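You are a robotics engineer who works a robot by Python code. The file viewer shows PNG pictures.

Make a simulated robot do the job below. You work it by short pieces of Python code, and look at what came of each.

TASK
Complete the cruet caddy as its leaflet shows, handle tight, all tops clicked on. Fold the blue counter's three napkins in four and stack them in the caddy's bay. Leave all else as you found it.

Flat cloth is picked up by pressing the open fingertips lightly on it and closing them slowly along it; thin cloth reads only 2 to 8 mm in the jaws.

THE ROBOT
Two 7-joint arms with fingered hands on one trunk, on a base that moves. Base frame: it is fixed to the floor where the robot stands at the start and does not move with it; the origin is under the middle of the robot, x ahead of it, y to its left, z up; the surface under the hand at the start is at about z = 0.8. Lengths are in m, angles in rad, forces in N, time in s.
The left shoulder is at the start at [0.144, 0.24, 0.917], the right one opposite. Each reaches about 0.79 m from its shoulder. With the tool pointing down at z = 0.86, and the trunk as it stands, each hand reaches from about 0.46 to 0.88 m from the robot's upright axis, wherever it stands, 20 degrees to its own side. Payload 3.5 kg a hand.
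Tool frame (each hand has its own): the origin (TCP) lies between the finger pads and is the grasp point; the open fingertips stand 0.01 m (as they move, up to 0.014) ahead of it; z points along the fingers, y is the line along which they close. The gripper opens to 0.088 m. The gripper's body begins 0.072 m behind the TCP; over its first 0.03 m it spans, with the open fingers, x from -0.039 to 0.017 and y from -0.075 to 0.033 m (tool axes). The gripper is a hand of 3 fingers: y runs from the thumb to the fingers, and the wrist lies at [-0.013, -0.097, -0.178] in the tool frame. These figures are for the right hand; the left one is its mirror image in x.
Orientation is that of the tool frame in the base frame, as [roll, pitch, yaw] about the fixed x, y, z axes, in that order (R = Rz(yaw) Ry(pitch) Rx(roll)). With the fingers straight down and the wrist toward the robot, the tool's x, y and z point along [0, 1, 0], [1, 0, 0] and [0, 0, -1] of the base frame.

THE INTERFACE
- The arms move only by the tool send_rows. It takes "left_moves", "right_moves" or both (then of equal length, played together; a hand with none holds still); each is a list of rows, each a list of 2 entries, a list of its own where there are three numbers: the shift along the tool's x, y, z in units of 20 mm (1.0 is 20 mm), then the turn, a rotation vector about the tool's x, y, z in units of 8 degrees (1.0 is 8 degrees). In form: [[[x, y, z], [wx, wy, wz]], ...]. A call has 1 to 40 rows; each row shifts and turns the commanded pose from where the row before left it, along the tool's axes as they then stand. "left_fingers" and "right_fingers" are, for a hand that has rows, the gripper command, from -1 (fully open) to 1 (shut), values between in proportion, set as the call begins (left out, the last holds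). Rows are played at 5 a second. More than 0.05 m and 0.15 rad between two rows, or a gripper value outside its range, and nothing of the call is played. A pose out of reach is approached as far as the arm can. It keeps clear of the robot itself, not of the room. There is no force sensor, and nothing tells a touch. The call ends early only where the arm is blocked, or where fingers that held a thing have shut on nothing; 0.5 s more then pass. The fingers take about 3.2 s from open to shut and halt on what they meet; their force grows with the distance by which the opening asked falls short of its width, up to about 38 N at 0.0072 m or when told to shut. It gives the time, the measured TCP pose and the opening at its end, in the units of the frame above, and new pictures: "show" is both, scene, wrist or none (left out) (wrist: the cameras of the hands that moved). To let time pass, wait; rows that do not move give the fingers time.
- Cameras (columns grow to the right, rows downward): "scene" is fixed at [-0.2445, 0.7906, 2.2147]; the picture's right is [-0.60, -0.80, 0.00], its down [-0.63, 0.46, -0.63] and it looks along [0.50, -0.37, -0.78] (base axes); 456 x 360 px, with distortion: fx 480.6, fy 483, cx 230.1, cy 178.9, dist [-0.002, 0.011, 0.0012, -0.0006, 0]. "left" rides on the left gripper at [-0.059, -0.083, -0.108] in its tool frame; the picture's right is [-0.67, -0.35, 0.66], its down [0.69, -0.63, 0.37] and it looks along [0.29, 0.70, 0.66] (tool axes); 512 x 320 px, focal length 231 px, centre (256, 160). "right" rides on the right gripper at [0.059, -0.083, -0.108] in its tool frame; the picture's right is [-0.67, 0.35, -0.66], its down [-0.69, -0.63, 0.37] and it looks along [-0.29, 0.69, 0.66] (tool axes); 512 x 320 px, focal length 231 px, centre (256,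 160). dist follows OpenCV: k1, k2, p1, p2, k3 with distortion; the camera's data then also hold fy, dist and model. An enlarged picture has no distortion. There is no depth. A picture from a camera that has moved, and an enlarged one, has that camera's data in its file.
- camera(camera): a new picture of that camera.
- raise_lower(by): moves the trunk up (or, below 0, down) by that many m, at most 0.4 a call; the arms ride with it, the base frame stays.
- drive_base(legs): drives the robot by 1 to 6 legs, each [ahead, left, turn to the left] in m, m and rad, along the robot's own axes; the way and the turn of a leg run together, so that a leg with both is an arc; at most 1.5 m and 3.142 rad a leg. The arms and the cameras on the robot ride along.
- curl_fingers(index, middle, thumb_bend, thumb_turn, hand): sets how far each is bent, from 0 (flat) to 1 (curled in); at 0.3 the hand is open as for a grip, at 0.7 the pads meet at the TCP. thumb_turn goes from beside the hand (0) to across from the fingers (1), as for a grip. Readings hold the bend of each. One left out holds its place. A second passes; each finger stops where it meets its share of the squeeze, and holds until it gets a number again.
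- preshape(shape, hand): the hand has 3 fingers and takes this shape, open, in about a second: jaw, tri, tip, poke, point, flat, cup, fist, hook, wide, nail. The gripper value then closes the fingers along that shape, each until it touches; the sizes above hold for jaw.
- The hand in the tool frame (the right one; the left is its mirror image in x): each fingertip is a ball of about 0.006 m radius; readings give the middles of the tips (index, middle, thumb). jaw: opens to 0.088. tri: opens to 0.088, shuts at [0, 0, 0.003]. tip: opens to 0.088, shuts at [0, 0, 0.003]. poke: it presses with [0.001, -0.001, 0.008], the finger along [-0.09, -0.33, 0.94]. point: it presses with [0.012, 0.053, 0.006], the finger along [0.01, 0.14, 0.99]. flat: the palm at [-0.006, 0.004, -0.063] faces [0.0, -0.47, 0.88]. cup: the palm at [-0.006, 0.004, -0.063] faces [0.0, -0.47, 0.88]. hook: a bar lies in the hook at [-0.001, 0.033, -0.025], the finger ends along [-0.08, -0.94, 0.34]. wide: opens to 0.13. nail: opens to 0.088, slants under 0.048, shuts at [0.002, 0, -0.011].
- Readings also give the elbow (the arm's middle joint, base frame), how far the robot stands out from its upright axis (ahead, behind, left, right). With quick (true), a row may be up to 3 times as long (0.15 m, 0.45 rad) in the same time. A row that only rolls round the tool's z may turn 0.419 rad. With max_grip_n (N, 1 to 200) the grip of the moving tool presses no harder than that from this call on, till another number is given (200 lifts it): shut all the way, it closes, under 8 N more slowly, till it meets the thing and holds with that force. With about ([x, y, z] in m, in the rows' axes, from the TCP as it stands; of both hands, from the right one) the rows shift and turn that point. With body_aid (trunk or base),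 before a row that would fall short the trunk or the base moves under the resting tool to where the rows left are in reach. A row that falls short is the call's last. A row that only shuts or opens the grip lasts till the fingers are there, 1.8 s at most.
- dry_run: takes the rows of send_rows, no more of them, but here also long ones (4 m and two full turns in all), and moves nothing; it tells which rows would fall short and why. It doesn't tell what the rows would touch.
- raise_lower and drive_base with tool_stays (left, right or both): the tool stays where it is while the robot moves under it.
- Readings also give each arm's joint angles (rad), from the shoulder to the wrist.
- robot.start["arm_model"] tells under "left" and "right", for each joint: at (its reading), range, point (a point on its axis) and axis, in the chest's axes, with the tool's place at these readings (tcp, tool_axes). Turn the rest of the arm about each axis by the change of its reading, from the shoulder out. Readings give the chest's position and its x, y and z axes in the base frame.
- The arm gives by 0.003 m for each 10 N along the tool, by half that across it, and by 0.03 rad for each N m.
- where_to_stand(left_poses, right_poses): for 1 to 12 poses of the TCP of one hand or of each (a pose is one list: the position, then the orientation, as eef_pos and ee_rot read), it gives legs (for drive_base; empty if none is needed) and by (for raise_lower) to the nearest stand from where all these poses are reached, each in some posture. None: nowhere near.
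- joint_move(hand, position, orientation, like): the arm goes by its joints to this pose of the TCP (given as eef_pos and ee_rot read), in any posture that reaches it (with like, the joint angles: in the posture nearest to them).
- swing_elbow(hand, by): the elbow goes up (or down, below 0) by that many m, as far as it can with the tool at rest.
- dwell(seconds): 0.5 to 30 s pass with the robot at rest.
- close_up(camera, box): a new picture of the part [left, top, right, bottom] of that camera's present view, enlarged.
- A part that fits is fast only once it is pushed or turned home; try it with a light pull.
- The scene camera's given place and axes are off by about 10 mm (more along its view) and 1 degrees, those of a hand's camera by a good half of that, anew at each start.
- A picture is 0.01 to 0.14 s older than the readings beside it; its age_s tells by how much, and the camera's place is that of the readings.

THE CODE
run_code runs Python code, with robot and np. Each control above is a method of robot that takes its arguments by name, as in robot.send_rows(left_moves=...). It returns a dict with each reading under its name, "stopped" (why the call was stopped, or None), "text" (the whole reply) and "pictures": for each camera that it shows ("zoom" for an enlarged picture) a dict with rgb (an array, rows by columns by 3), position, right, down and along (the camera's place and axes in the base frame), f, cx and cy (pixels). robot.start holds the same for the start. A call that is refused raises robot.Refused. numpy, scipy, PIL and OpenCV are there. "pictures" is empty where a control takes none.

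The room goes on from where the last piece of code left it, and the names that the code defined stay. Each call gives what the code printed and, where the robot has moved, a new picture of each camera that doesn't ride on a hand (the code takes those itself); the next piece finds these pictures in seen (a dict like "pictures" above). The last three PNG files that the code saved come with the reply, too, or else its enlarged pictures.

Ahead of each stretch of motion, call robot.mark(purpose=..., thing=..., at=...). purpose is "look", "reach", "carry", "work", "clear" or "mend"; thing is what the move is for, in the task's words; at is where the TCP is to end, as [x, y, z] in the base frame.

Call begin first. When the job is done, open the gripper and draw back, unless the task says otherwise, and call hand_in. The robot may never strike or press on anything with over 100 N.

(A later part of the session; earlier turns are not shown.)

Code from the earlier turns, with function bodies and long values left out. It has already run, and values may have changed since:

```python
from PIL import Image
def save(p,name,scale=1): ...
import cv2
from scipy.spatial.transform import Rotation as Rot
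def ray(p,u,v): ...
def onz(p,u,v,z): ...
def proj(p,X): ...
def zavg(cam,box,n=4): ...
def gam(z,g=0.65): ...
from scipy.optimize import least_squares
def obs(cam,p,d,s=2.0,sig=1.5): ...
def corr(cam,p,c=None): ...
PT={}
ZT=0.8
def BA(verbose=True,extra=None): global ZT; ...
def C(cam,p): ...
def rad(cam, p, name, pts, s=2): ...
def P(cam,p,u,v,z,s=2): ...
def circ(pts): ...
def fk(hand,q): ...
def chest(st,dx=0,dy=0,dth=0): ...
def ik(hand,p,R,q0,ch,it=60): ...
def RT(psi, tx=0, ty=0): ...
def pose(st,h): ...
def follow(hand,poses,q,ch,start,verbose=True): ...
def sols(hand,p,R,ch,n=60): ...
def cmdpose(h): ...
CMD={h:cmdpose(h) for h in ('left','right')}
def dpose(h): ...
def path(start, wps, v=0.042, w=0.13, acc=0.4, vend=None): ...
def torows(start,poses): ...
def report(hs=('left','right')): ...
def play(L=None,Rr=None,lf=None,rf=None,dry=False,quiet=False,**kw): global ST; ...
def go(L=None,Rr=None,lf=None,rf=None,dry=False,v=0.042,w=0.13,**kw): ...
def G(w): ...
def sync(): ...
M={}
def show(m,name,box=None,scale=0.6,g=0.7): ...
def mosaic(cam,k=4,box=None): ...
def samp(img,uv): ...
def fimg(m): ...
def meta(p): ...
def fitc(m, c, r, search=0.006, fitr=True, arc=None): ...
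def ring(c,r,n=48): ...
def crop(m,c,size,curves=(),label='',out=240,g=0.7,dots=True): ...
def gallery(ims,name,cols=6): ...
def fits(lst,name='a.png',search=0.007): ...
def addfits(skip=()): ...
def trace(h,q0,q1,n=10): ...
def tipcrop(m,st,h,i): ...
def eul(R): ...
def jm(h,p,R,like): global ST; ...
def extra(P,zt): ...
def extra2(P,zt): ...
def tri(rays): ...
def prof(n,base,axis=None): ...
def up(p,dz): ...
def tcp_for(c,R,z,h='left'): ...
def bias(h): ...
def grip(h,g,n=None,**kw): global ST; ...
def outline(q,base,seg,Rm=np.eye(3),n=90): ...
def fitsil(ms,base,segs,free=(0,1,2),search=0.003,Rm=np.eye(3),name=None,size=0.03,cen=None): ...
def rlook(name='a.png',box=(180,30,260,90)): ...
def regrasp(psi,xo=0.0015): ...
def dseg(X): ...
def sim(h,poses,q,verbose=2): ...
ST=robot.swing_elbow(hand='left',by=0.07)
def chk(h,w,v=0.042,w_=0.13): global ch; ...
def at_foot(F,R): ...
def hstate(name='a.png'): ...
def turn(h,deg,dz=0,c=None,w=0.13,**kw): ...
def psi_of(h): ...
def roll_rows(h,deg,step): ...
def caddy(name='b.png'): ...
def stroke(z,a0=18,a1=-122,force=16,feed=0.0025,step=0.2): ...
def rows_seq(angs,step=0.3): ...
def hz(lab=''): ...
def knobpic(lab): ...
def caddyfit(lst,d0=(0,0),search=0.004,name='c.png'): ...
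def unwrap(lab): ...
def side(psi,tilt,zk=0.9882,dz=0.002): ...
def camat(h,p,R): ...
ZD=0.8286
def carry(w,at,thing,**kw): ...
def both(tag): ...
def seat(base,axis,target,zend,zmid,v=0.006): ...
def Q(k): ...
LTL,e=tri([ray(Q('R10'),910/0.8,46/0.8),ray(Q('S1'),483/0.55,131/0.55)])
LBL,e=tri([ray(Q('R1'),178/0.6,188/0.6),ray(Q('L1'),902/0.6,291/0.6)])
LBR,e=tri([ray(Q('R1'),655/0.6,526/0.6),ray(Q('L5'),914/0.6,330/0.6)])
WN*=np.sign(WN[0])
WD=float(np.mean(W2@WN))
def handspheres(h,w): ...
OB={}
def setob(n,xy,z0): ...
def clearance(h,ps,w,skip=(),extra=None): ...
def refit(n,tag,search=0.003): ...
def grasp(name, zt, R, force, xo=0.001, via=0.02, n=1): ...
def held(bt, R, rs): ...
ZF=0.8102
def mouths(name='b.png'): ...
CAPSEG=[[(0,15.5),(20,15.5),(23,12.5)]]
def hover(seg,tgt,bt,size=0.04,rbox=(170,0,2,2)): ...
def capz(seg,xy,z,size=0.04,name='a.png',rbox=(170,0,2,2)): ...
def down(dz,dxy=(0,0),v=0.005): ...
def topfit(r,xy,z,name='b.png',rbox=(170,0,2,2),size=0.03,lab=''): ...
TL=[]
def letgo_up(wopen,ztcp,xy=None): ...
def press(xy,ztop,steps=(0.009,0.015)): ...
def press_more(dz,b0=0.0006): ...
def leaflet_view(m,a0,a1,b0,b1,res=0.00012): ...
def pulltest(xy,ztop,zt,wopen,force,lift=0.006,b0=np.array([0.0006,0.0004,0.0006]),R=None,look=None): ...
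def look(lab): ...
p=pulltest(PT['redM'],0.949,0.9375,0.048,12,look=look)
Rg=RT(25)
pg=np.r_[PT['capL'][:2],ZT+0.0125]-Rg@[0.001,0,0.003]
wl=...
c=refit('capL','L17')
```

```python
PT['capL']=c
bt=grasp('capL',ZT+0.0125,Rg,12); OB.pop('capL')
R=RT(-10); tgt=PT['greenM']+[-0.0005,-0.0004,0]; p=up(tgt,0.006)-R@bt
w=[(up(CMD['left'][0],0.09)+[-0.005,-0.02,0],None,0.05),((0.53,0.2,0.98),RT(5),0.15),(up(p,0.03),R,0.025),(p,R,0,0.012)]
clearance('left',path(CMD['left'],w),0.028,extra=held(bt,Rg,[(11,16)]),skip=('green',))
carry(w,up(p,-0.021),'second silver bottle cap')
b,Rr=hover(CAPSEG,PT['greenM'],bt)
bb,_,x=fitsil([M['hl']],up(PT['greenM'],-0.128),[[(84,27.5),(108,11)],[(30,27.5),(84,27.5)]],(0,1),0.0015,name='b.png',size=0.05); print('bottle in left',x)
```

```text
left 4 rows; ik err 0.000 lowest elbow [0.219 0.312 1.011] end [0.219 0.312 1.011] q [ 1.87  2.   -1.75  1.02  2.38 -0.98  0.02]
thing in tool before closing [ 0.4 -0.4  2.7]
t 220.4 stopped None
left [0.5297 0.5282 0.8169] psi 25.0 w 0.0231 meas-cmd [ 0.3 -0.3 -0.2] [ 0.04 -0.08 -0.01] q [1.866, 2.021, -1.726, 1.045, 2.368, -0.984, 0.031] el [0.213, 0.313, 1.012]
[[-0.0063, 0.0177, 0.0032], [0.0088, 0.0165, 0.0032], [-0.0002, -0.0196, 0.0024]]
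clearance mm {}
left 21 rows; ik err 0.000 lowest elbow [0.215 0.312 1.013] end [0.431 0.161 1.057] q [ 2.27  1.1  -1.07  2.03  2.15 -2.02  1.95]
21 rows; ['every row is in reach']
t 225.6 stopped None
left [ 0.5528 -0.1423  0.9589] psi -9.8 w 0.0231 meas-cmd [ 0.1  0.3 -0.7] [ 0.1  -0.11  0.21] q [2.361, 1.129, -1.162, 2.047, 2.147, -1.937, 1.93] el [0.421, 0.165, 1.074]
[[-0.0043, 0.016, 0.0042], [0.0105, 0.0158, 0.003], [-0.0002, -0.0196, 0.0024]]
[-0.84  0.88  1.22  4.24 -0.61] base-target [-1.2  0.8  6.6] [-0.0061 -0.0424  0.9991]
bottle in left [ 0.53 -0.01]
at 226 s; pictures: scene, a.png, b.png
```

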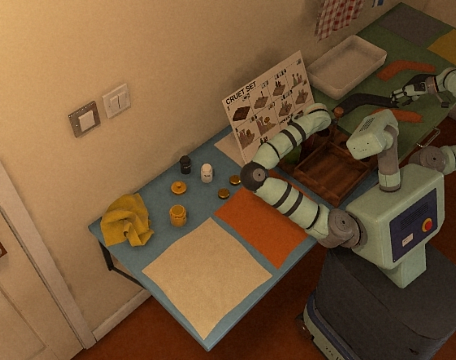

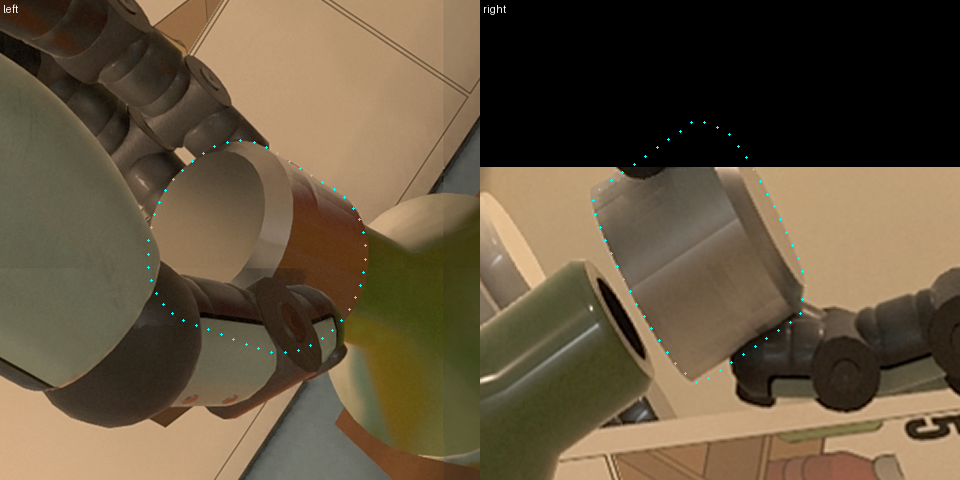

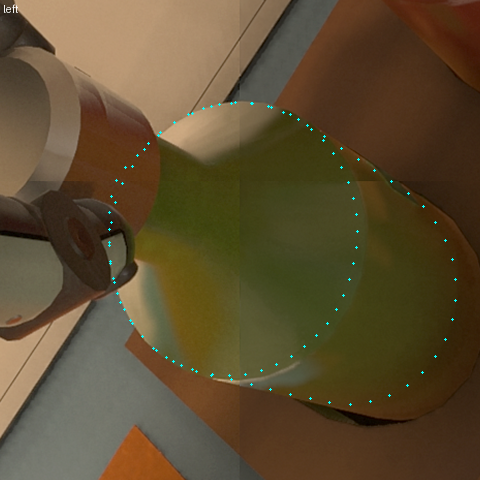

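```python
robot.mark(purpose='work',thing='silver cap on the oil bottle',at=[float(a) for a in up(p,-0.02)])
b0=bias('left')[2]; z0=pose(ST,'left')[0][2]; zb=b[2]
f=down(0.014,(0.0012,-0.0005))
if f-b0<0.002: f=down(0.0105)
TL.clear()
def look2(lab,X,rings,size=0.05,rbox=(170,0,2,2),off=-0.02):
    mr=mosaic('right',6,rbox); TL.append(crop(mr,up(X,off),size,[ring(up(X,dz),r,36) for dz,r in rings],lab,out=600)); gallery(TL[-3:],'b.png')
look2('pushed',PT['greenM'],[(-0.044,0.0275),(-0.0133,0.0155)])
print('force',(f-b0)/0.0003,'depth',(z0-pose(ST,'left')[0][2]-(zb-PT['greenM'][2]))*1000)
b=capz(CAPSEG,PT['greenM'],zb+pose(ST,'left')[0][2]-z0)
```

```text
z 0.9452 meas-cmd [ 0.3  0.3 -0.4] [[-0.0041, 0.0151, 0.0027], [0.0089, 0.0162, 0.0032], [-0.0002, -0.0196, 0.0024]] None
z 0.9385 meas-cmd [ 0.  -0.4  3.4] [[-0.0041, 0.0151, 0.0027], [0.0089, 0.0162, 0.0032], [-0.0002, -0.0196, 0.0024]] None
force 13.666666666666643 depth 13.837444713443613
cap base [ 0.5533 -0.1421  0.9248] rel [  0.4  -0.4 -13.5]
at 227 s; pictures: scene, b.png, a.png
```

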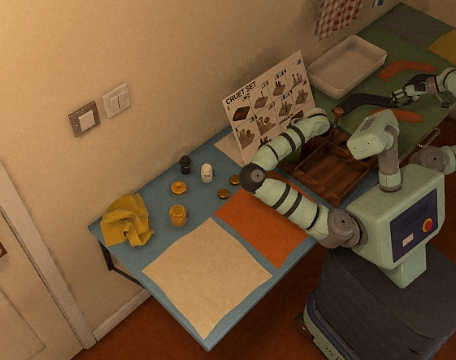

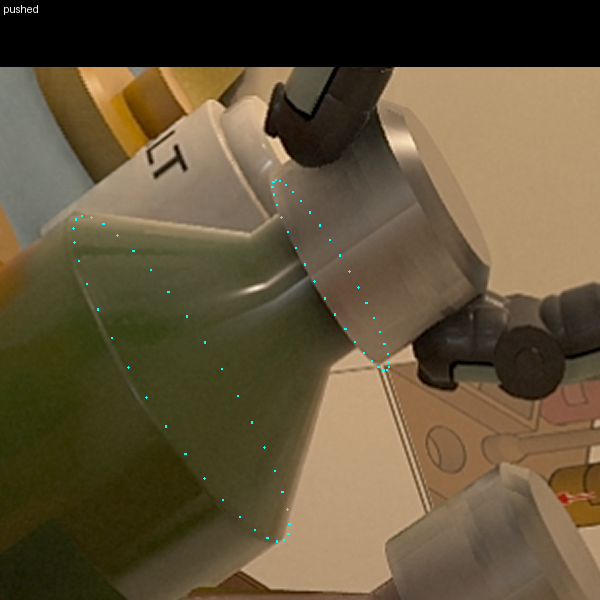

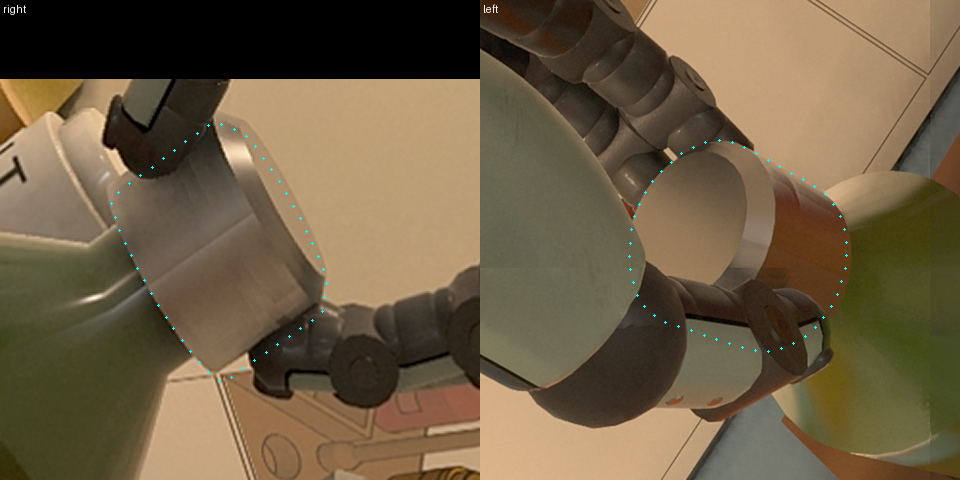

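```python
pc,Rc=CMD['left']; zs=pose(ST,'left')[0][2]
go(L=[(np.r_[pc[:2],zs+0.0065],Rc,0,0.004)])
look2('pulled',PT['greenM'],[(-0.044,0.0275),(-0.0133,0.0155)])
```

```text
t 228.3 stopped None
left [ 0.5539 -0.1425  0.9445] psi -9.8 w 0.0233 meas-cmd [ 0.   0.6 -0.5] [ 0.19 -0.24  0.21] q [2.334, 1.131, -1.171, 2.077, 2.107, -1.915, 1.941] el [0.423, 0.167, 1.068]
at 228 s; pictures: scene, b.png
```

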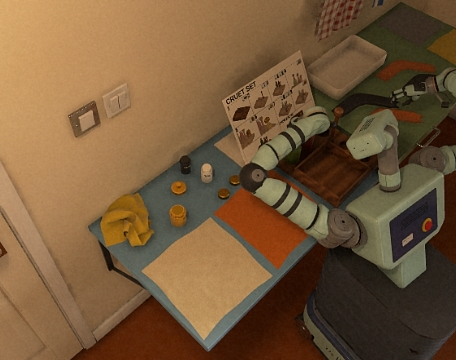

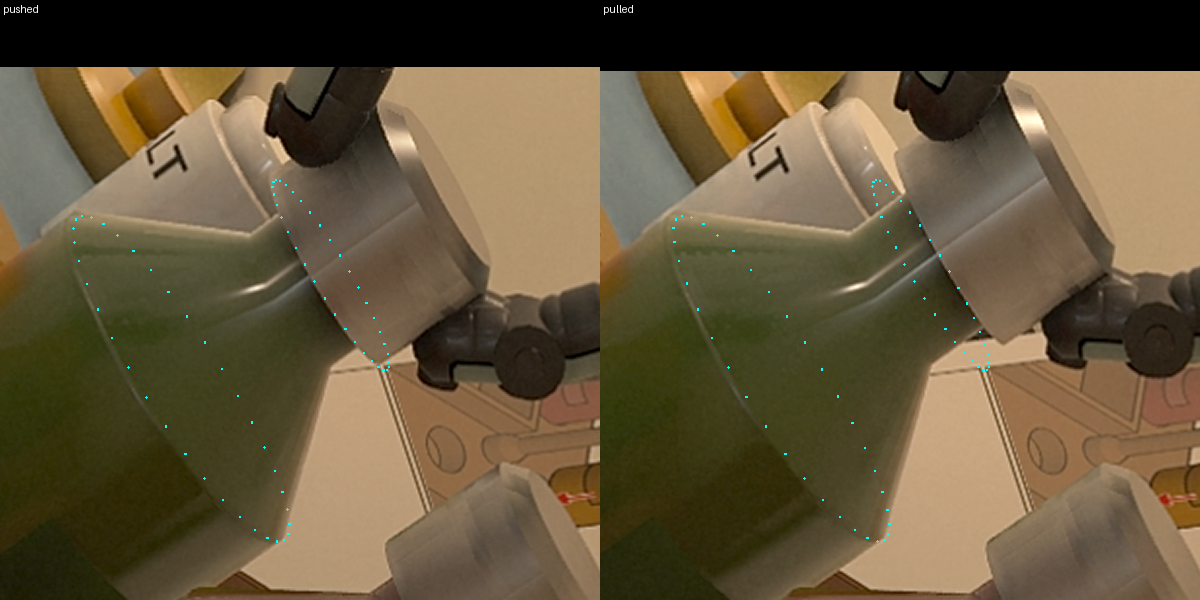

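```python
pc,Rc=CMD['left']
go(L=[(np.r_[pc[:2],zs+0.018],Rc,0,0.008)],quiet=True)
go(L=[(np.r_[pc[:2],zs-0.001],Rc,0,0.006)])
def toppress(X,ztop,wopen,F=50,wclose=0.002):
    R=CMD['left'][1]; b=bias('left'); b[2]=0
    letgo_up(wopen,ztop+0.016,np.array(X)-R@[0.001,0.002,0]-b)
    play([CMD['left']],lf=G(wclose),quiet=True)
    press(X,ztop,(F*0.0003,))
toppress(PT['greenM'],0.9485,0.046)
TL.clear(); rg=[(-0.044,0.0275),(-0.0133,0.0155)]
look2('pressed',PT['greenM'],rg)
p=pulltest(PT['greenM'],0.949,0.9375,0.048,12,b0=np.array([0,0.0003,-0.0004]),look=lambda l:look2(l,PT['greenM'],rg))
```

```text
t 230.3 stopped None
left [ 0.5537 -0.1434  0.9392] psi -9.8 w 0.0233 meas-cmd [-0.2 -0.3  1.7] [ 0.17 -0.36  0.21] q [2.323, 1.129, -1.178, 2.087, 2.087, -1.902, 1.946] el [0.424, 0.167, 1.066]
cmd depth 15.0  sank 0.1 mm  force 50 N [[-0.0049, 0.0079, 0.004], [0.0093, 0.0069, 0.0031], [0.0003, -0.0062, 0.0031]] [-1.4 -0.2 13.8] None
t 242.4 stopped None
left [ 0.5534 -0.1429  0.9455] psi -9.8 w 0.0229 meas-cmd [ 0.8  0.2 -1.4] [ 0.15 -0.12  0.21] q [2.323, 1.126, -1.159, 2.077, 2.11, -1.927, 1.946] el [0.424, 0.166, 1.067]
[[-0.005, 0.0167, 0.0035], [0.0104, 0.0176, 0.0026], [0.0001, -0.0196, 0.0032]]
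at 242 s; pictures: scene, b.png
```

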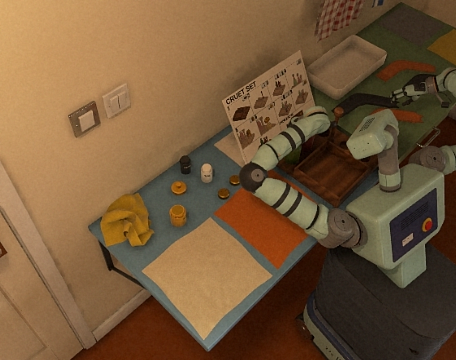

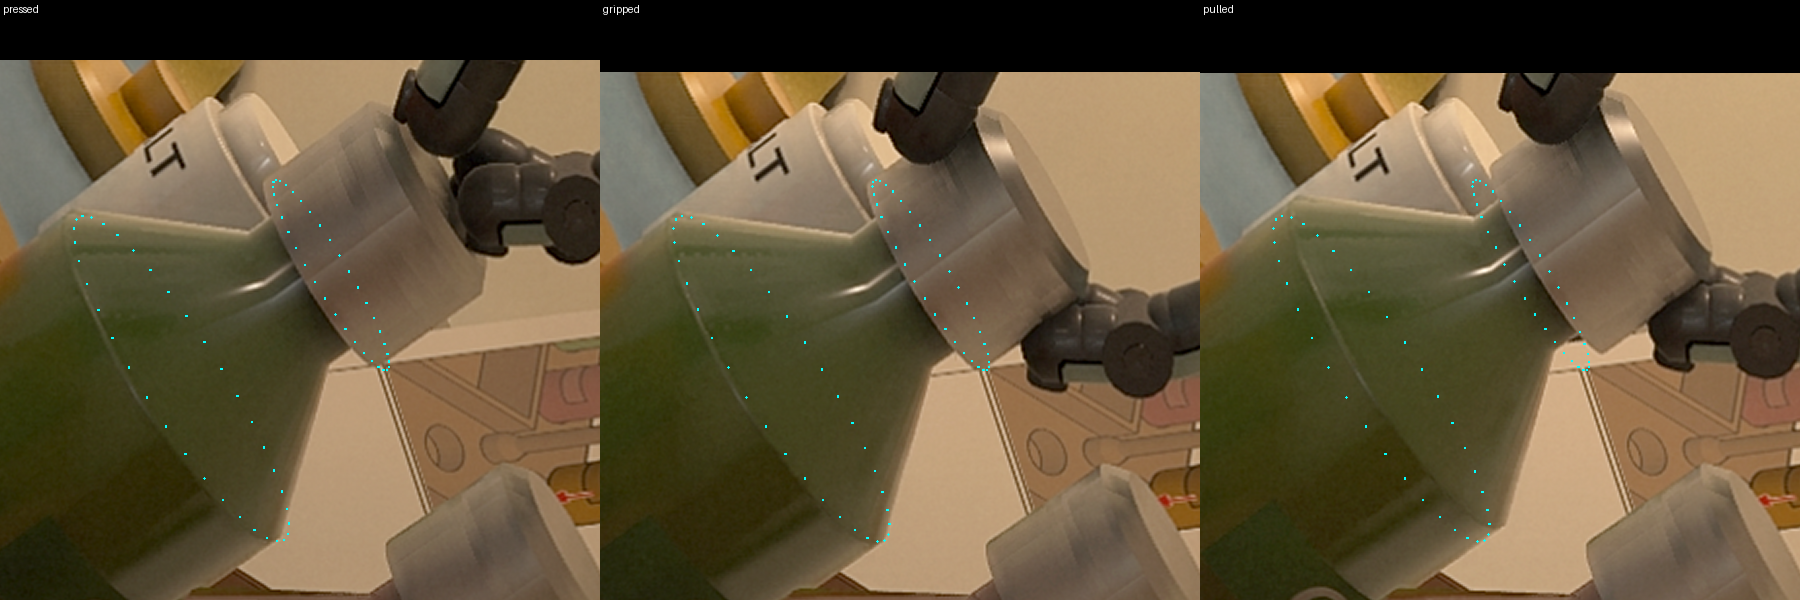

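```python
go(L=[(up(p,0.0),CMD['left'][1],0,0.004)],quiet=True)
OB['green'].append((*PT['greenM'][:2],0.925,0.949,0.0155))
import io,contextlib
def quietly(f,*a,**k):
    with contextlib.redirect_stdout(io.StringIO()): return f(*a,**k)
ch=chest(ST); res=[]
for psi in range(-130,-59,10):
    for ty in (-30,-20,-10,0,10):
        for tx in (-10,0,10):
            R=RT(psi,tx,ty); p=np.r_[PT['hM'][:2],ZF+0.040]-R@[0.001,0,0.003]
            c=quietly(clearance,'left',[(up(p,d),R) for d in (0,0.02,0.04,0.06,0.09,0.12,0.15)],0.07,skip=('must',))
            res.append((c,psi,tx,ty))
res.sort(reverse=True)
for c,psi,tx,ty in res[:16]:
    R=RT(psi,tx,ty); p=np.r_[PT['hM'][:2],ZF+0.040]-R@[0.001,0,0.003]
    q,e,el=ik('left',p,R,[2.2,0.44,-1.0,1.2,2.2,-1.5,0.1],ch); q2,e2,_=ik('left',up(p,0.14),R,q,ch)
    print(psi,tx,ty,round(c*1000),'ik',round(e,3),round(e2,3),q.round(2),el.round(2),end=' '); clearance('left',[(up(p,d),R) for d in (0,0.02,0.04,0.06,0.09,0.12,0.15)],0.07)
```

```text
-100 10 -20 31 ik 0.0 0.022 [ 2.18  0.2  -1.09  0.6   2.75 -2.06 -0.  ] [ 0.47 -0.09  0.98] clearance mm {'leaflet': (31, 0, 17), 'red': (33, 0, 18)}
-90 10 -20 29 ik 0.0 0.009 [ 2.14  0.3  -1.1   0.82  2.63 -1.87  0.14] [ 0.48 -0.06  0.97] clearance mm {'handle': (29, 0, 18), 'red': (32, 0, 18)}
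-110 10 -20 27 ik 0.002 0.033 [ 2.26 -0.   -0.95  0.19  2.78 -2.36 -0.13] [ 0.44 -0.15  0.99] clearance mm {'leaflet': (27, 0, 17)}
-130 10 -10 26 ik 0.0 0.032 [ 2.24  0.07 -1.05  0.43  2.81 -2.33 -0.4 ] [ 0.45 -0.13  0.99] clearance mm {'handle': (26, 6, 0), 'red': (31, 0, 18)}
-120 10 -10 26 ik 0.0 0.022 [ 2.19  0.18 -1.06  0.64  2.71 -2.14 -0.28] [ 0.47 -0.1   0.98] clearance mm {'red': (26, 0, 18), 'handle': (33, 6, 0)}
-130 10 -20 25 ik 0.026 0.065 [ 2.19  0.04 -0.85  0.43  2.84 -2.6  -0.11] [ 0.45 -0.13  0.97] clearance mm {'handle': (25, 6, 0), 'leaflet': (26, 0, 17)}
-120 10 -20 25 ik 0.014 0.047 [ 2.22  0.03 -0.92  0.33  2.81 -2.46 -0.13] [ 0.45 -0.14  0.98] clearance mm {'leaflet': (25, 0, 17), 'handle': (32, 6, 0)}
-100 10 -10 25 ik 0.0 0.001 [ 2.14  0.32 -1.09  0.93  2.53 -1.84 -0.01] [ 0.48 -0.05  0.98] clearance mm {'handle': (25, 0, 18), 'red': (25, 0, 18)}
-70 10 -30 25 ik 0.0 0.0 [ 2.06  0.42 -1.1   0.98  2.57 -1.65  0.41] [ 0.49 -0.02  0.96] clearance mm {'leaflet': (25, 0, 17), 'handle': (29, 5, 10), 'red': (32, 0, 18)}
-110 10 -10 24 ik 0.0 0.012 [ 2.16  0.26 -1.08  0.8   2.62 -1.98 -0.15] [ 0.48 -0.07  0.98] clearance mm {'red': (24, 0, 18), 'handle': (35, 0, 18)}
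-130 0 -10 21 ik 0.0 0.028 [ 2.18  0.11 -0.96  0.45  2.84 -2.3  -0.42] [ 0.46 -0.11  0.97] clearance mm {'red': (21, 0, 18), 'leaflet': (23, 0, 17), 'handle': (28, 5, 0)}
-60 10 -30 21 ik 0.0 0.0 [ 2.04  0.5  -1.12  1.16  2.44 -1.48  0.58] [0.49 0.01 0.96] clearance mm {'handle': (21, 0, 18), 'red': (23, 0, 16)}
-80 10 -20 19 ik 0.0 0.0 [ 2.11  0.38 -1.11  0.98  2.52 -1.71  0.28] [ 0.49 -0.03  0.97] clearance mm {'handle': (19, 0, 18), 'red': (34, 0, 18)}
-100 10 0 18 ik 0.0 0.0 [ 2.12  0.41 -1.08  1.17  2.32 -1.68  0.  ] [ 0.49 -0.02  0.98] clearance mm {'handle': (18, 0, 16), 'red': (22, 0, 18)}
-90 10 -10 14 ik 0.0 0.0 [ 2.13  0.38 -1.11  1.05  2.43 -1.72  0.15] [ 0.49 -0.03  0.98] clearance mm {'handle': (14, 0, 18), 'red': (30, 0, 18)}
-110 10 0 14 ik 0.0 0.0 [ 2.11  0.37 -1.06  1.09  2.4  -1.78 -0.16] [ 0.49 -0.04  0.97] clearance mm {'red': (14, 0, 18), 'handle': (22, 2, 14)}
at 243 s; pictures: scene
```

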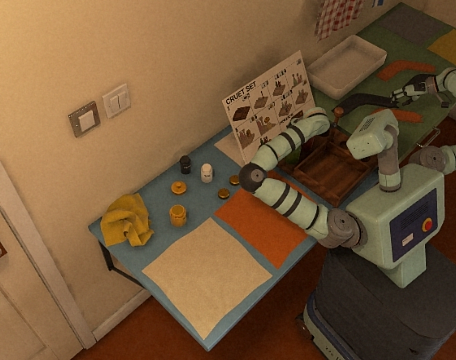

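```python
def armspheres(h,q):
    _,_,pts,_=fk(h,q); Pw=ch[0]+pts@ch[1].T; sh,el,wr=Pw[1],Pw[3],Pw[5]
    return np.array([list(sh+(el-sh)*s)+[0.055] for s in (0.3,0.5,0.7,0.85)]+[list(el)+[0.055]]+[list(el+(wr-el)*s)+[0.048] for s in np.linspace(0.12,0.9,8)])
def distances(X,r,skip=()):
    e1=LBR-LBL; e2=LTL-LBL; d={'wall':WD-X@WN-r}
    a=np.clip((X-LBL)@e1/(e1@e1),0,1); b=np.clip((X-LBL)@e2/(e2@e2),0,1); d['leaflet']=np.linalg.norm(X-LBL-np.outer(a,e1)-np.outer(b,e2),axis=1)-r
    for n,cs in OB.items():
        if n not in skip: d[n]=np.min([np.hypot(np.maximum(np.hypot(X[:,0]-x,X[:,1]-y)-rr,0),np.maximum(np.maximum(z0-X[:,2],X[:,2]-z1),0))-r for x,y,z0,z1,rr in cs],0)
    return d
def armchk(h,ps,q=None,verbose=True):
    global ch
    q=ST[h+'_joint angles'] if q is None else q; out={}; em=0
    for i,(p,R) in enumerate(ps):
        q,e,el=ik(h,p,R,q,ch); em=max(em,e); s=armspheres(h,q); d=distances(s[:,:3],s[:,3])
        over=(s[:,:3]@WN>WD-0.6-0.03); d['table']=np.where(over,s[:,2]-s[:,3]-ZT,1)
        for n,v in d.items():
            if n not in out or v.min()<out[n][0]: out[n]=(v.min(),i,int(v.argmin()))
    if verbose: print('arm: ik err %.3f'%em,'end elbow',el.round(3),'q',q.round(2),{n:(round(v[0]*1000),v[1],v[2]) for n,v in sorted(out.items(),key=lambda a:a[1][0]) if v[0]<0.07})
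    return q,min(v[0] for v in out.values()),em
def swing_sim(h,q,by):
    q=np.array(q,float); x,R,pts,axs=fk(h,q); p=ch[0]+ch[1]@x; Rw=ch[1]@R; z0=(ch[0]+ch[1]@pts[3])[2]
    for i in range(200):
        x,R,pts,axs=fk(h,q); J=np.r_[np.cross(axs,x-pts).T,axs.T]; n=np.linalg.svd(J)[2][-1]
        g=sum(n[j]*(ch[1]@np.cross(axs[j],pts[3]-pts[j]))[2] for j in range(3)); q2,e,el=ik(h,p,Rw,q+0.03*n*np.sign(g*by),ch)
        if e>1e-3 or abs(g)<1e-3: break
        q=q2
        if abs(el[2]-z0)>=abs(by): break
    return q
ch=chest(ST)
Rm0=RT(0,10,-5); pm0=np.r_[PT['must'][:2],ZT+0.038]-Rm0@[0.001,0,0.003]
wl=[(up(CMD['left'][0],0.05),None,0.035),((0.55,0.15,0.985),RT(0,8,-4),0.12),(up(pm0,0.11)+[0,-0.02,0],Rm0,0.04),(up(pm0,0.055),Rm0,0,0.025)]
ps=path(CMD['left'],wl+[(pm0,Rm0)]); q1,_,_=armchk('left',ps); clearance('left',ps,0.074)
btm=Rm0.T@(np.r_[PT['must'][:2],ZT]-pm0)
Rm1=RT(-98,10,-5); pm1=np.r_[PT['hM'][:2],ZD+0.006]-Rm1@btm
w=[(up(pm0,0.07),None,0.05),((0.57,0.05,1.0),RT(-45,10,-5),0.12),((0.585,-0.2,1.012),RT(-90,10,-5),0.05),((0.59,-0.315,1.0),Rm1,0.03),(up(pm1,0.05),Rm1,0.02),(pm1,Rm1,0,0.015)]
ps=path((pm0,Rm0),w+[(up(pm1,-0.025),Rm1)])
for by in (0,0.04,0.08):
    q=swing_sim('left',q1,by) if by else q1; print(by,q.round(2)); armchk('left',ps,q)
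clearance('left',ps,0.056,skip=('must',),extra=held(btm,Rm0,[(20,30),(35,30)]))
```

```text
arm: ik err 0.000 end elbow [0.246 0.306 1.014] q [ 1.71  1.91 -1.3   1.32  2.41 -1.37  0.21] {}
clearance mm {'must': (7, 17, 10), 'green': (20, 0, 10)}
0 [ 1.71  1.91 -1.3   1.32  2.41 -1.37  0.21]
arm: ik err 0.000 end elbow [ 0.488 -0.034  0.969] q [ 2.1   0.37 -1.05  1.08  2.38 -1.76  0.04] {'green': (-1, 25, 7), 'red': (22, 25, 10), 'handle': (47, 25, 12)}
0.04 [ 2.96  1.9  -2.57  1.29  2.38 -1.33  0.18]
arm: ik err 0.000 end elbow [ 0.485 -0.03   0.997] q [ 2.2   0.42 -1.25  1.08  2.5  -1.61 -0.06] {'green': (17, 25, 7), 'red': (30, 25, 10), 'handle': (48, 25, 12)}
0.08 [ 2.96  1.9  -2.57  1.29  2.38 -1.33  0.18]
arm: ik err 0.000 end elbow [ 0.485 -0.03   0.997] q [ 2.2   0.42 -1.25  1.08  2.5  -1.61 -0.06] {'green': (17, 25, 7), 'red': (30, 25, 10), 'handle': (48, 25, 12)}
clearance mm {'red': (9, 16, 20), 'green': (13, 14, 20), 'handle': (17, 18, 20)}
at 243 s; pictures: none, as the robot has not moved
```

```python
robot.mark(purpose='clear',thing='silver cap on the oil bottle',at=[float(a) for a in up(CMD['left'][0],0.05)])
play([CMD['left']],lf=G(0.05),quiet=True); sync()
robot.mark(purpose='reach',thing='mustard jar',at=[float(a) for a in pm0])
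if go(L=wl+[(pm0,Rm0)],dry=True): go(L=wl,lf=G(0.076))
c=refit('must','L18')
MSEG=[[(0,28),(48,28)],[(48,23),(59,23)]]
b,_,x=fitsil([M['L18']],np.r_[PT['must'][:2],ZT],MSEG,(0,1),0.002,name='b.png',size=0.06); print(b,x)
```

```text
19 rows; ['every row is in reach']
t 248.9 stopped None
left [0.588  0.3497 0.8979] psi -1.2 w 0.0774 meas-cmd [-0.  -0.5  0.3] [-0.04  0.06 -0.34] q [1.778, 1.892, -1.152, 1.246, 2.428, -1.62, 0.337] el [0.252, 0.306, 1.017]
must shift [-0.2  1.7  0. ] r 21.1
[0.5861 0.3512 0.8016] [-1.42  0.26]
at 249 s; pictures: scene, a.png, b.png
```

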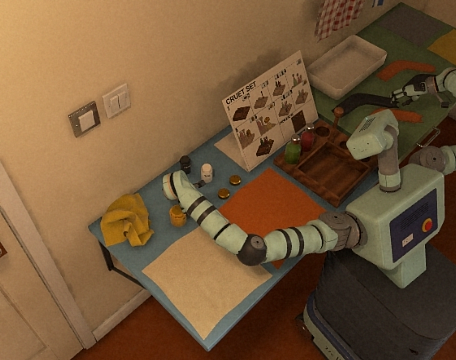

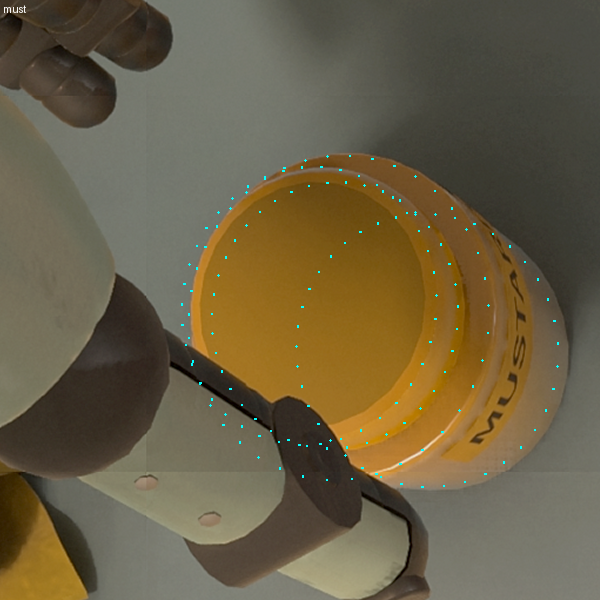

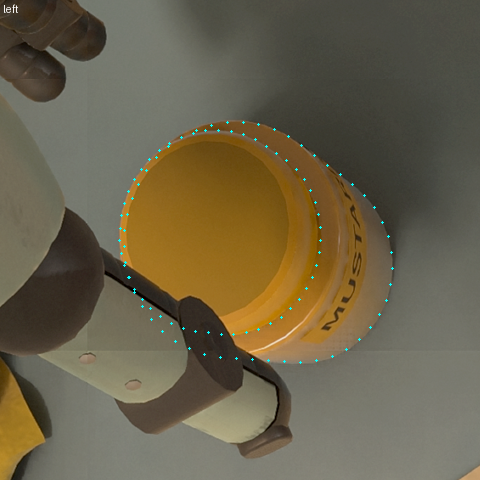

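```python
PT['must'][:2]=b[:2]
bt=grasp('must',ZT+0.0365,Rm0,14,via=0.03); OB.pop('must')
pm0=CMD['left'][0]
pm1=np.r_[PT['hM'][:2]+[-0.0003,-0.0005],ZD+0.007]-Rm1@bt
w=[(up(pm0,0.07),None,0.05),((0.57,0.05,1.005),RT(-45,10,-5),0.12),((0.587,-0.2,1.015),RT(-90,10,-5),0.05),((0.592,-0.318,1.0),Rm1,0.03),(up(pm1,0.05),Rm1,0.02),(pm1,Rm1,0,0.015)]
ps=path(CMD['left'],w); ch=chest(ST); q,c1,e=armchk('left',ps); c2=clearance('left',ps,0.056,extra=held(bt,Rm0,[(20,30),(35,30)]))
if c1>0.008 and c2>0.008:
    carry(w,up(pm1,-0.025),'mustard jar',v=0.036)
    ml,mr=both('19'); pl,Rl=pose(ST,'left')
    b,Rr,x=fitsil([ml,mr],pl+Rl@bt,MSEG,(0,1,2,3,4),0.0015,np.eye(3),'a.png',0.07); print(x,'base-hole',(b-PT['hM'])*1000,Rr[:,2])
    show(ml,'b.png',scale=0.7); z=zavg('scene',[228,80,380,200],1); save(gam(z),'c.png',2)
```

```text
left 5 rows; ik err 0.000 lowest elbow [0.245 0.307 1.014] end [0.245 0.307 1.014] q [ 1.66  1.92 -1.25  1.32  2.41 -1.36  0.21]
thing in tool before closing [ 1.2 -0.1  2.7]
t 252.1 stopped None
left [0.5863 0.3504 0.8413] psi -1.1 w 0.0528 meas-cmd [-0.3 -0.6  0.5] [-0.1   0.06 -0.22] q [1.649, 1.934, -1.227, 1.342, 2.412, -1.365, 0.218] el [0.24, 0.309, 1.015]
[[-0.0047, 0.0302, 0.0047], [0.0089, 0.0302, 0.0028], [0.0, -0.0334, 0.0031]]
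arm: ik err 0.000 end elbow [ 0.485 -0.042  0.978] q [ 2.13  0.35 -0.99  1.03  2.4  -1.85  0.08] {'green': (12, 24, 7), 'red': (37, 24, 9), 'handle': (55, 24, 12)}
clearance mm {'red': (13, 16, 20), 'handle': (16, 19, 21), 'green': (16, 14, 20)}
left 25 rows; ik err 0.000 lowest elbow [ 0.485 -0.042  0.978] end [ 0.485 -0.042  0.978] q [ 2.13  0.35 -0.99  1.03  2.4  -1.85  0.08]
28 rows; ['every row is in reach']
t 258.7 stopped None
left [ 0.5852 -0.3378  0.8752] psi -98.8 w 0.0506 meas-cmd [ 0.  -0.2 -0.1] [-0.05  0.05  0.1 ] q [2.096, 0.332, -0.906, 1.063, 2.347, -1.909, 0.15] el [0.486, -0.041, 0.968]
[[-0.0049, 0.0301, 0.0032], [0.0089, 0.0302, 0.0028], [0.0, -0.0334, 0.0031]]
[-1.62  3.4   1.91  1.64  1.43] base-hole [-1.9389  2.6452  8.8811] [ 0.0143 -0.0164  0.9998]
at 259 s; pictures: scene, a.png, b.png, c.png
```

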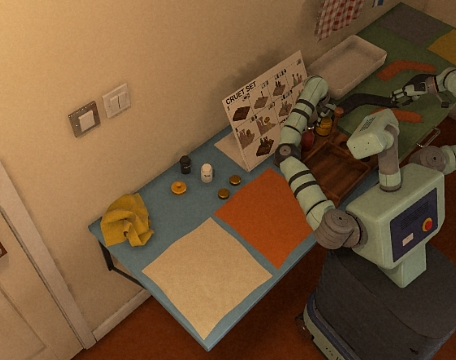

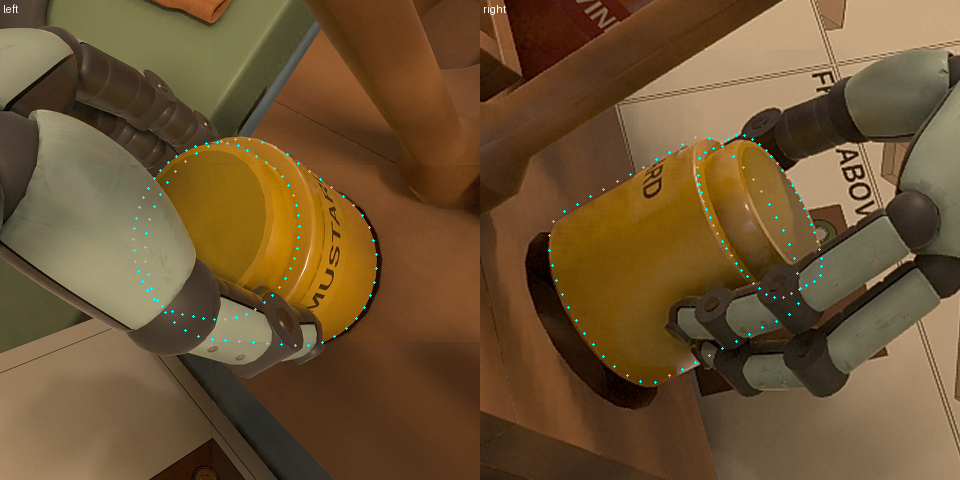

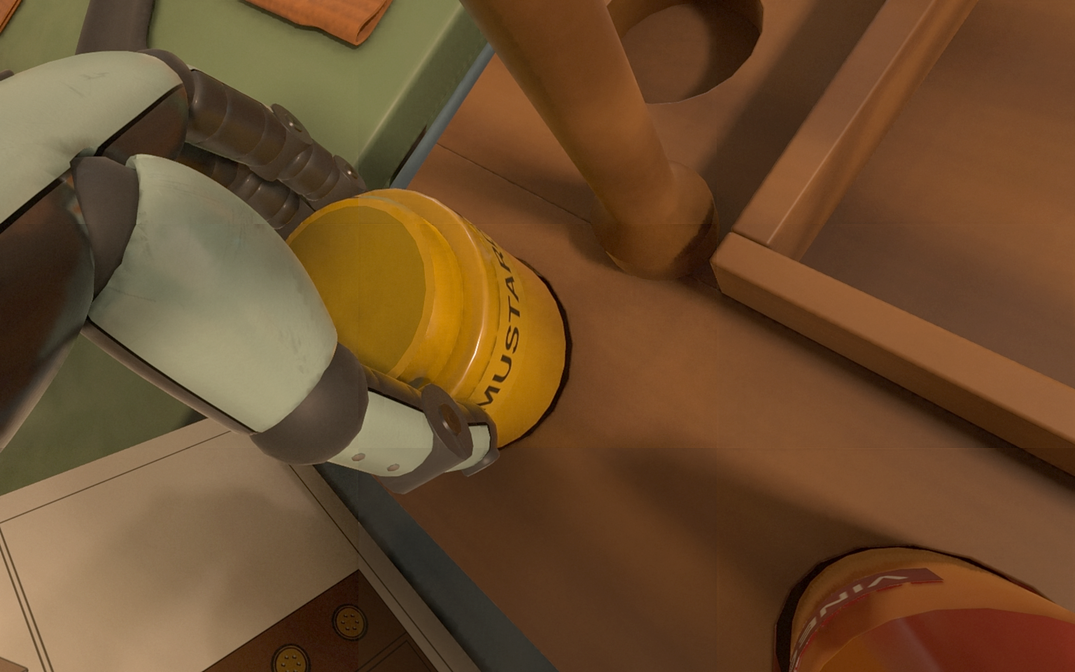

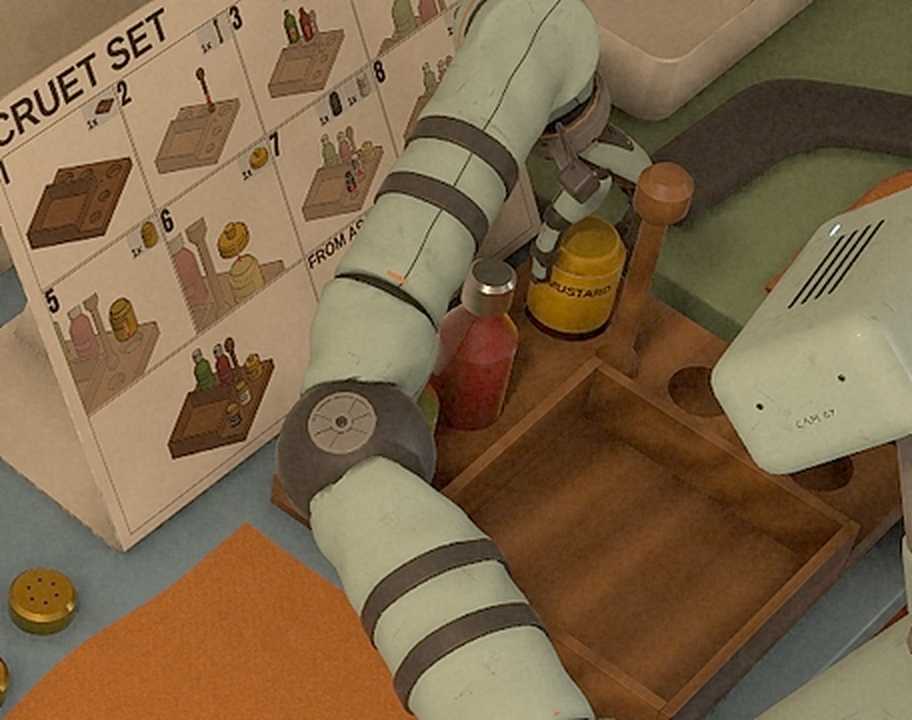

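```python
ST=robot.swing_elbow(hand='left',by=0.065); sync(); report(['left'])
ml,mr=both('20'); pl,Rl=pose(ST,'left')
for r in (27.0,27.5):
    MSEG=[[(0,r),(47,r)],[(50,22.5),(58,22.5),(59,21.5)]]
    b,Rr,x=fitsil([ml,mr],pl+Rl@bt,MSEG,(0,1,2,3,4),0.001,np.eye(3),'a.png' if r==27 else 'b.png',0.06); print(r,x,'base-hole',(b-PT['hM'])*1000,Rr[:,2])
c1,r1,s=fitc(mr,PT['hM'],0.0293,0.002,False,arc=(150,330)); c2,r2,s=fitc(ml,PT['hM'],0.0293,0.002,False,arc=(110,200)); print((c1-PT['hM'])*1000,(c2-PT['hM'])*1000)
gallery([crop(mr,c1,0.05,[ring(c1,r1)],out=500),crop(ml,c2,0.05,[ring(c2,r2)],out=500)],'c.png')
```

```text
t 259.8 stopped None
left [ 0.5855 -0.3378  0.8757] psi -98.8 w 0.0506 meas-cmd [ 0.1 -0.2  0.6] [ 0.04 -0.08  0.09] q [2.339, 0.442, -1.421, 1.065, 2.679, -1.546, -0.131] el [0.474, -0.03, 1.037]
27.0 [-2.43  4.52  2.15  4.57  0.68] base-hole [-2.3579  3.8389  9.6286] [ 0.0068 -0.0456  0.9989]
27.5 [-2.52  0.63  1.02 -1.84  1.62] base-hole [-2.448  -0.0518  8.4954] [0.0162 0.0184 0.9997]
[-0.317  -0.5508  0.    ] [-0.073  -1.4348  0.    ]
at 260 s; pictures: scene, a.png, b.png, c.png
```

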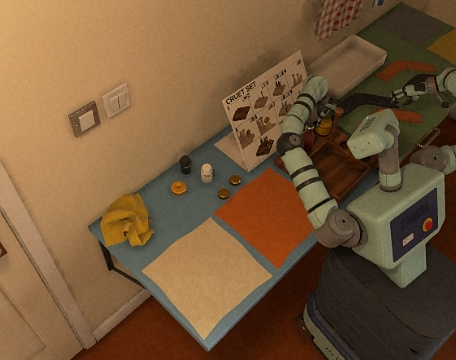

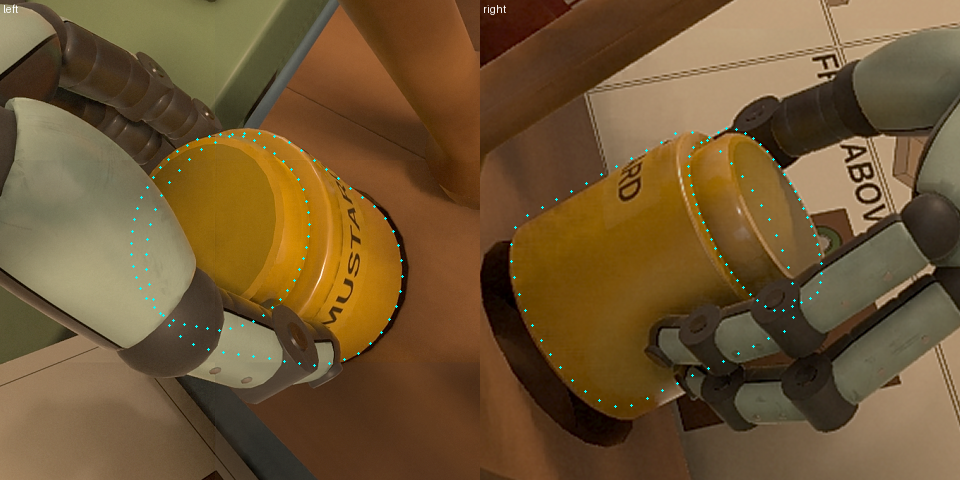

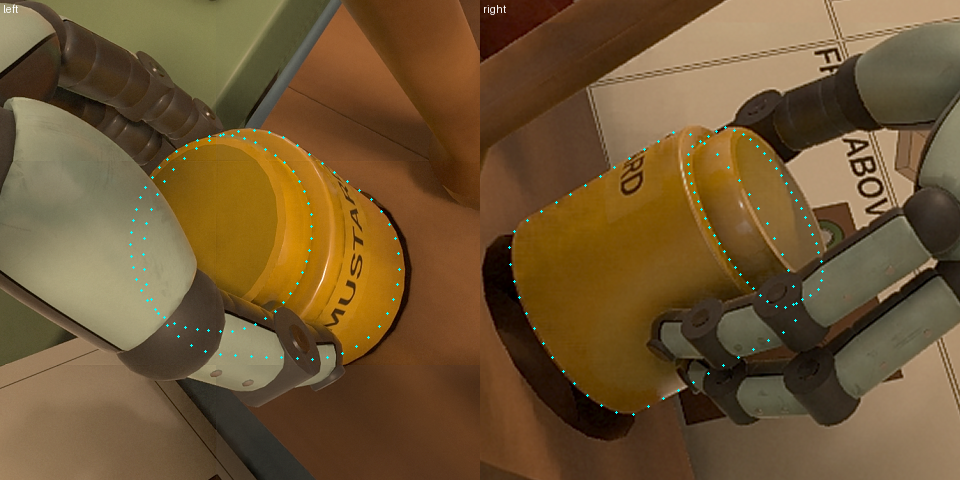

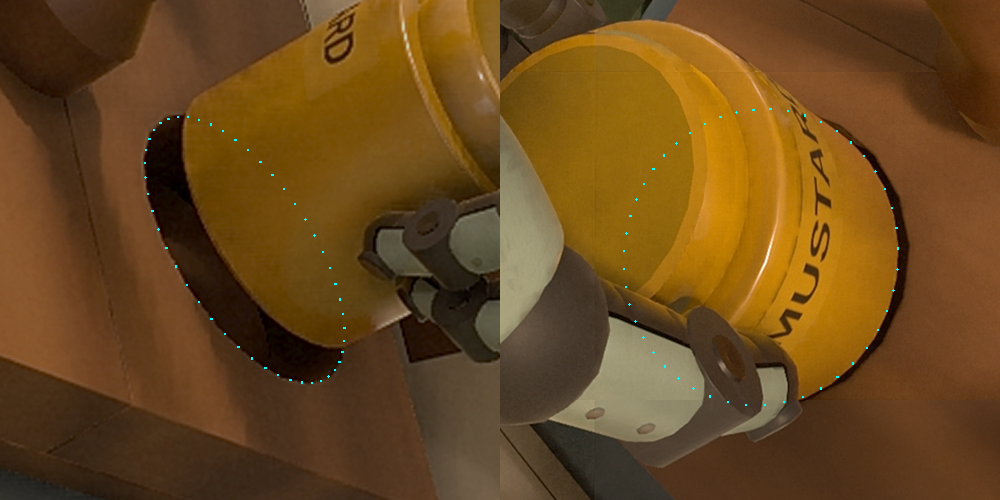

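```python
def croprays(m,c,size,out,pts):
    o,s=crop(m,c,size,out=out).info['map']; q=corr(m['cam'],meta(m)); return [ray(q,*(o+np.array(p)*s)) for p in pts]
rb=croprays(mr,c1,0.05,500,[(184,135),(190,180),(208,230),(235,285),(270,325),(305,343),(330,346)])+croprays(ml,c2,0.05,500,[(380,180),(393,215),(398,260),(390,305),(370,345),(340,378)])
rt=croprays(ml,c2,0.05,500,[(100,45),(150,60),(183,100),(197,150),(190,215),(160,275),(60,52),(20,78)])
cr,r,s=fitc(mr,pl+Rl@bt+[0,0,0.0593],0.0206,0.003,False); qr_=corr('right',meta(mr)); rt+=[ray(qr_,*proj(qr_,X)) for X in ring(cr,0.0206,6)[:-1]]
def ringres(rays,c,n,r): return [np.linalg.norm(o+d*((c-o)@n)/(d@n)-c)-r for o,d in rays]
def f(x):
    n=np.array([x[3],x[4],1]); n/=np.linalg.norm(n); return np.r_[ringres(rb,x[:3],n,x[5]),ringres(rt,x[:3]+0.0593*n,n,0.0206)]*1000
s=least_squares(f,np.r_[pl+Rl@bt,0,0,0.0275],x_scale=[1e-3]*3+[1e-2]*2+[1e-3]); print((s.x[:3]-PT['hM'])*1000,s.x[3:],s.fun.round(1))
b=s.x[:3]; axm=np.array([s.x[3],s.x[4],1]); axm/=np.linalg.norm(axm)
gallery([crop(mr,cr,0.04,[ring(cr,0.0206)],out=500),crop(ml,PT['hM'],0.05,[ring(PT['hM'],0.0293)],out=500)],'a.png')
```

```text
[-1.439   1.8362  8.1501] [ 0.0026 -0.0122  0.0282] [-1.7 -1.8 -1.   1.7  2.2  0.4 -0.6 -0.  -0.   0.1  0.2  0.2  0.3 -0.2 -0.5 -1.1 -1.2 -1.3 -0.9  0.2  0.2 -1.8 -0.   2.1  2.  -1.  -2.7]
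at 260 s; pictures: a.png
```

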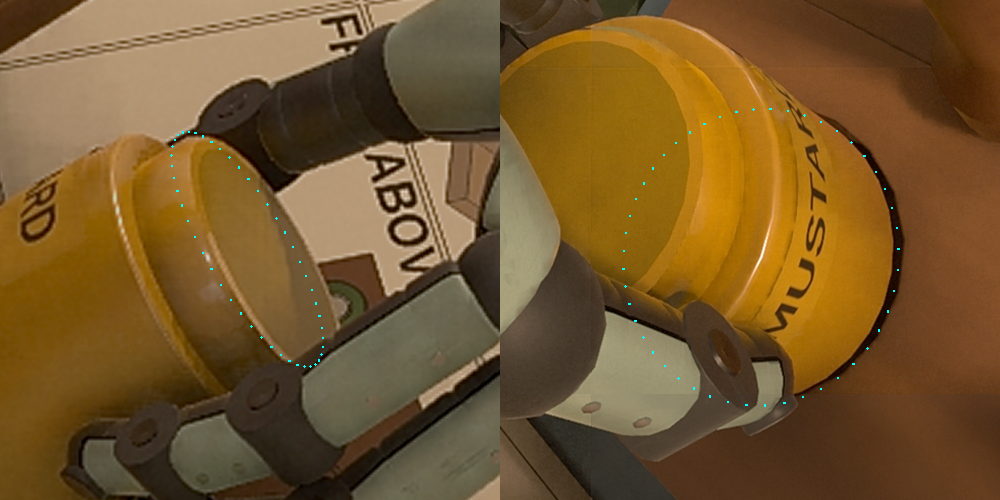

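```python
rt=rt[:8]+croprays(mr,cr,0.04,500,[(200,147),(192,165),(200,205),(225,270),(260,325),(295,355),(328,320),(310,260),(275,195),(240,158)])
def f(x):
    n=np.array([x[3],x[4],1]); n/=np.linalg.norm(n); return np.r_[ringres(rb,x[:3],n,x[5]),ringres(rt,x[:3]+x[7]*n,n,x[6])]*1000
s=least_squares(f,np.r_[pl+Rl@bt,0,0,0.0275,0.020,0.059],x_scale=[1e-3]*3+[1e-2]*2+[1e-3]*3); print((s.x[:3]-PT['hM'])*1000,s.x[3:],s.fun.round(1))
b=s.x[:3]; axm=np.array([s.x[3],s.x[4],1]); axm/=np.linalg.norm(axm)
Rr=Rot.from_rotvec(np.cross([0,0,1.],axm)).as_matrix()
cv=[b+ring([0,0,0],s.x[5])@Rr.T,b+ring([0,0,s.x[7]],s.x[6])@Rr.T]
gallery([crop(mr,up(b,0.03),0.055,cv,out=600),crop(ml,up(b,0.03),0.055,cv,out=600)],'a.png')
```

```text
[-1.2295  2.3769  7.783 ] [-0.0022 -0.0166  0.0279  0.0197  0.0614] [-1.7 -1.9 -1.2  1.5  2.2  0.7 -0.1  0.3  0.1  0.1  0.1 -0.   0.   0.2  0.3  0.1  0.2  0.3  0.7  0.2 -0.  -0.1  0.1 -0.6  0.1  0.3 -1.1 -1.9 -0.6
  1.2  0.5]
at 260 s; pictures: a.png
```

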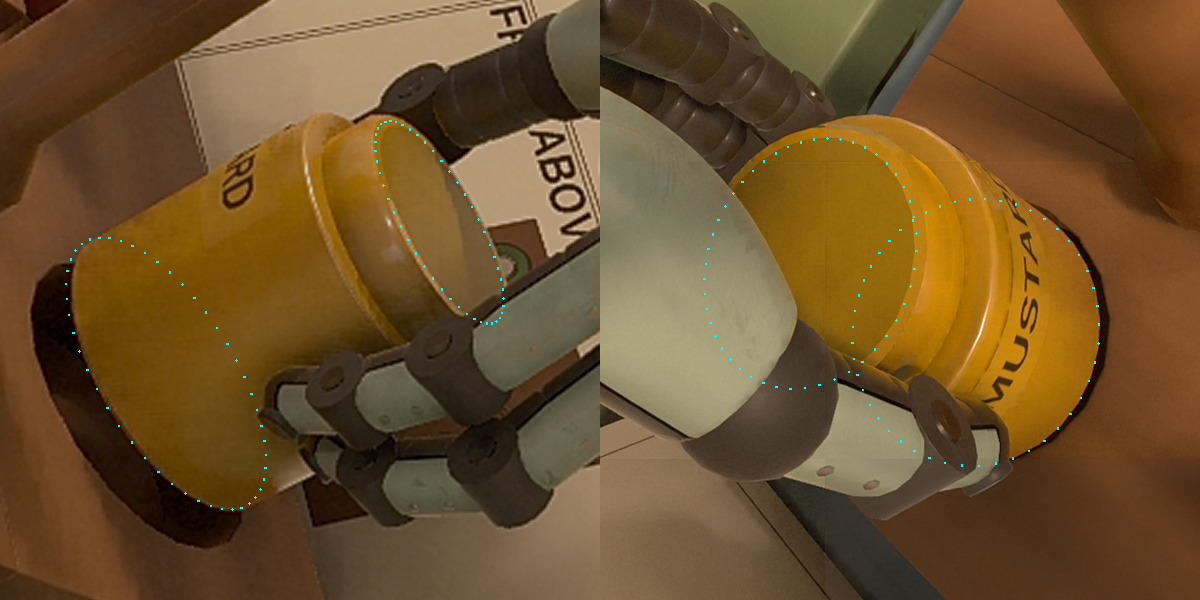

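```python
b0=bias('left')[2]; z0=pose(ST,'left')[0][2]
bb=PT['hM']+np.array([-0.0015,0.002,0.0078]); axm=np.array([0.002,-0.014,1.]); axm/=np.linalg.norm(axm)
seat(bb,axm,PT['hM']+[-0.0002,0.0,0],ZD-0.005,ZD+0.002,0.005)
if bias('left')[2]-b0<0.0015:
    down(0.0133,v=0.007)
ml,mr=both('21')
gallery([crop(mr,up(PT['hM'],0.02),0.06,[ring(PT['hM'],0.0293),ring(np.r_[PT['hM'][:2],ZF+0.0605],0.0197)],out=600),crop(ml,up(PT['hM'],0.02),0.06,[ring(PT['hM'],0.0293),ring(np.r_[PT['hM'][:2],ZF+0.0605],0.0197)],out=600)],'a.png')
```

```text
t 260.7 stopped None
left [ 0.5868 -0.339   0.8629] psi -98.8 w 0.0506 meas-cmd [0.2 0.1 0.4] [0.11 0.14 0.1 ] q [2.276, 0.438, -1.34, 1.087, 2.59, -1.557, -0.098] el [0.48, -0.027, 1.019]
[[-0.0049, 0.0301, 0.0032], [0.0089, 0.0302, 0.0028], [0.0, -0.0334, 0.0031]]
z 0.8494 meas-cmd [-0.   0.4  0.2] [[-0.0049, 0.0301, 0.0032], [0.0089, 0.0302, 0.0028], [0.0, -0.0334, 0.0031]] None
at 262 s; pictures: scene, a.png
```

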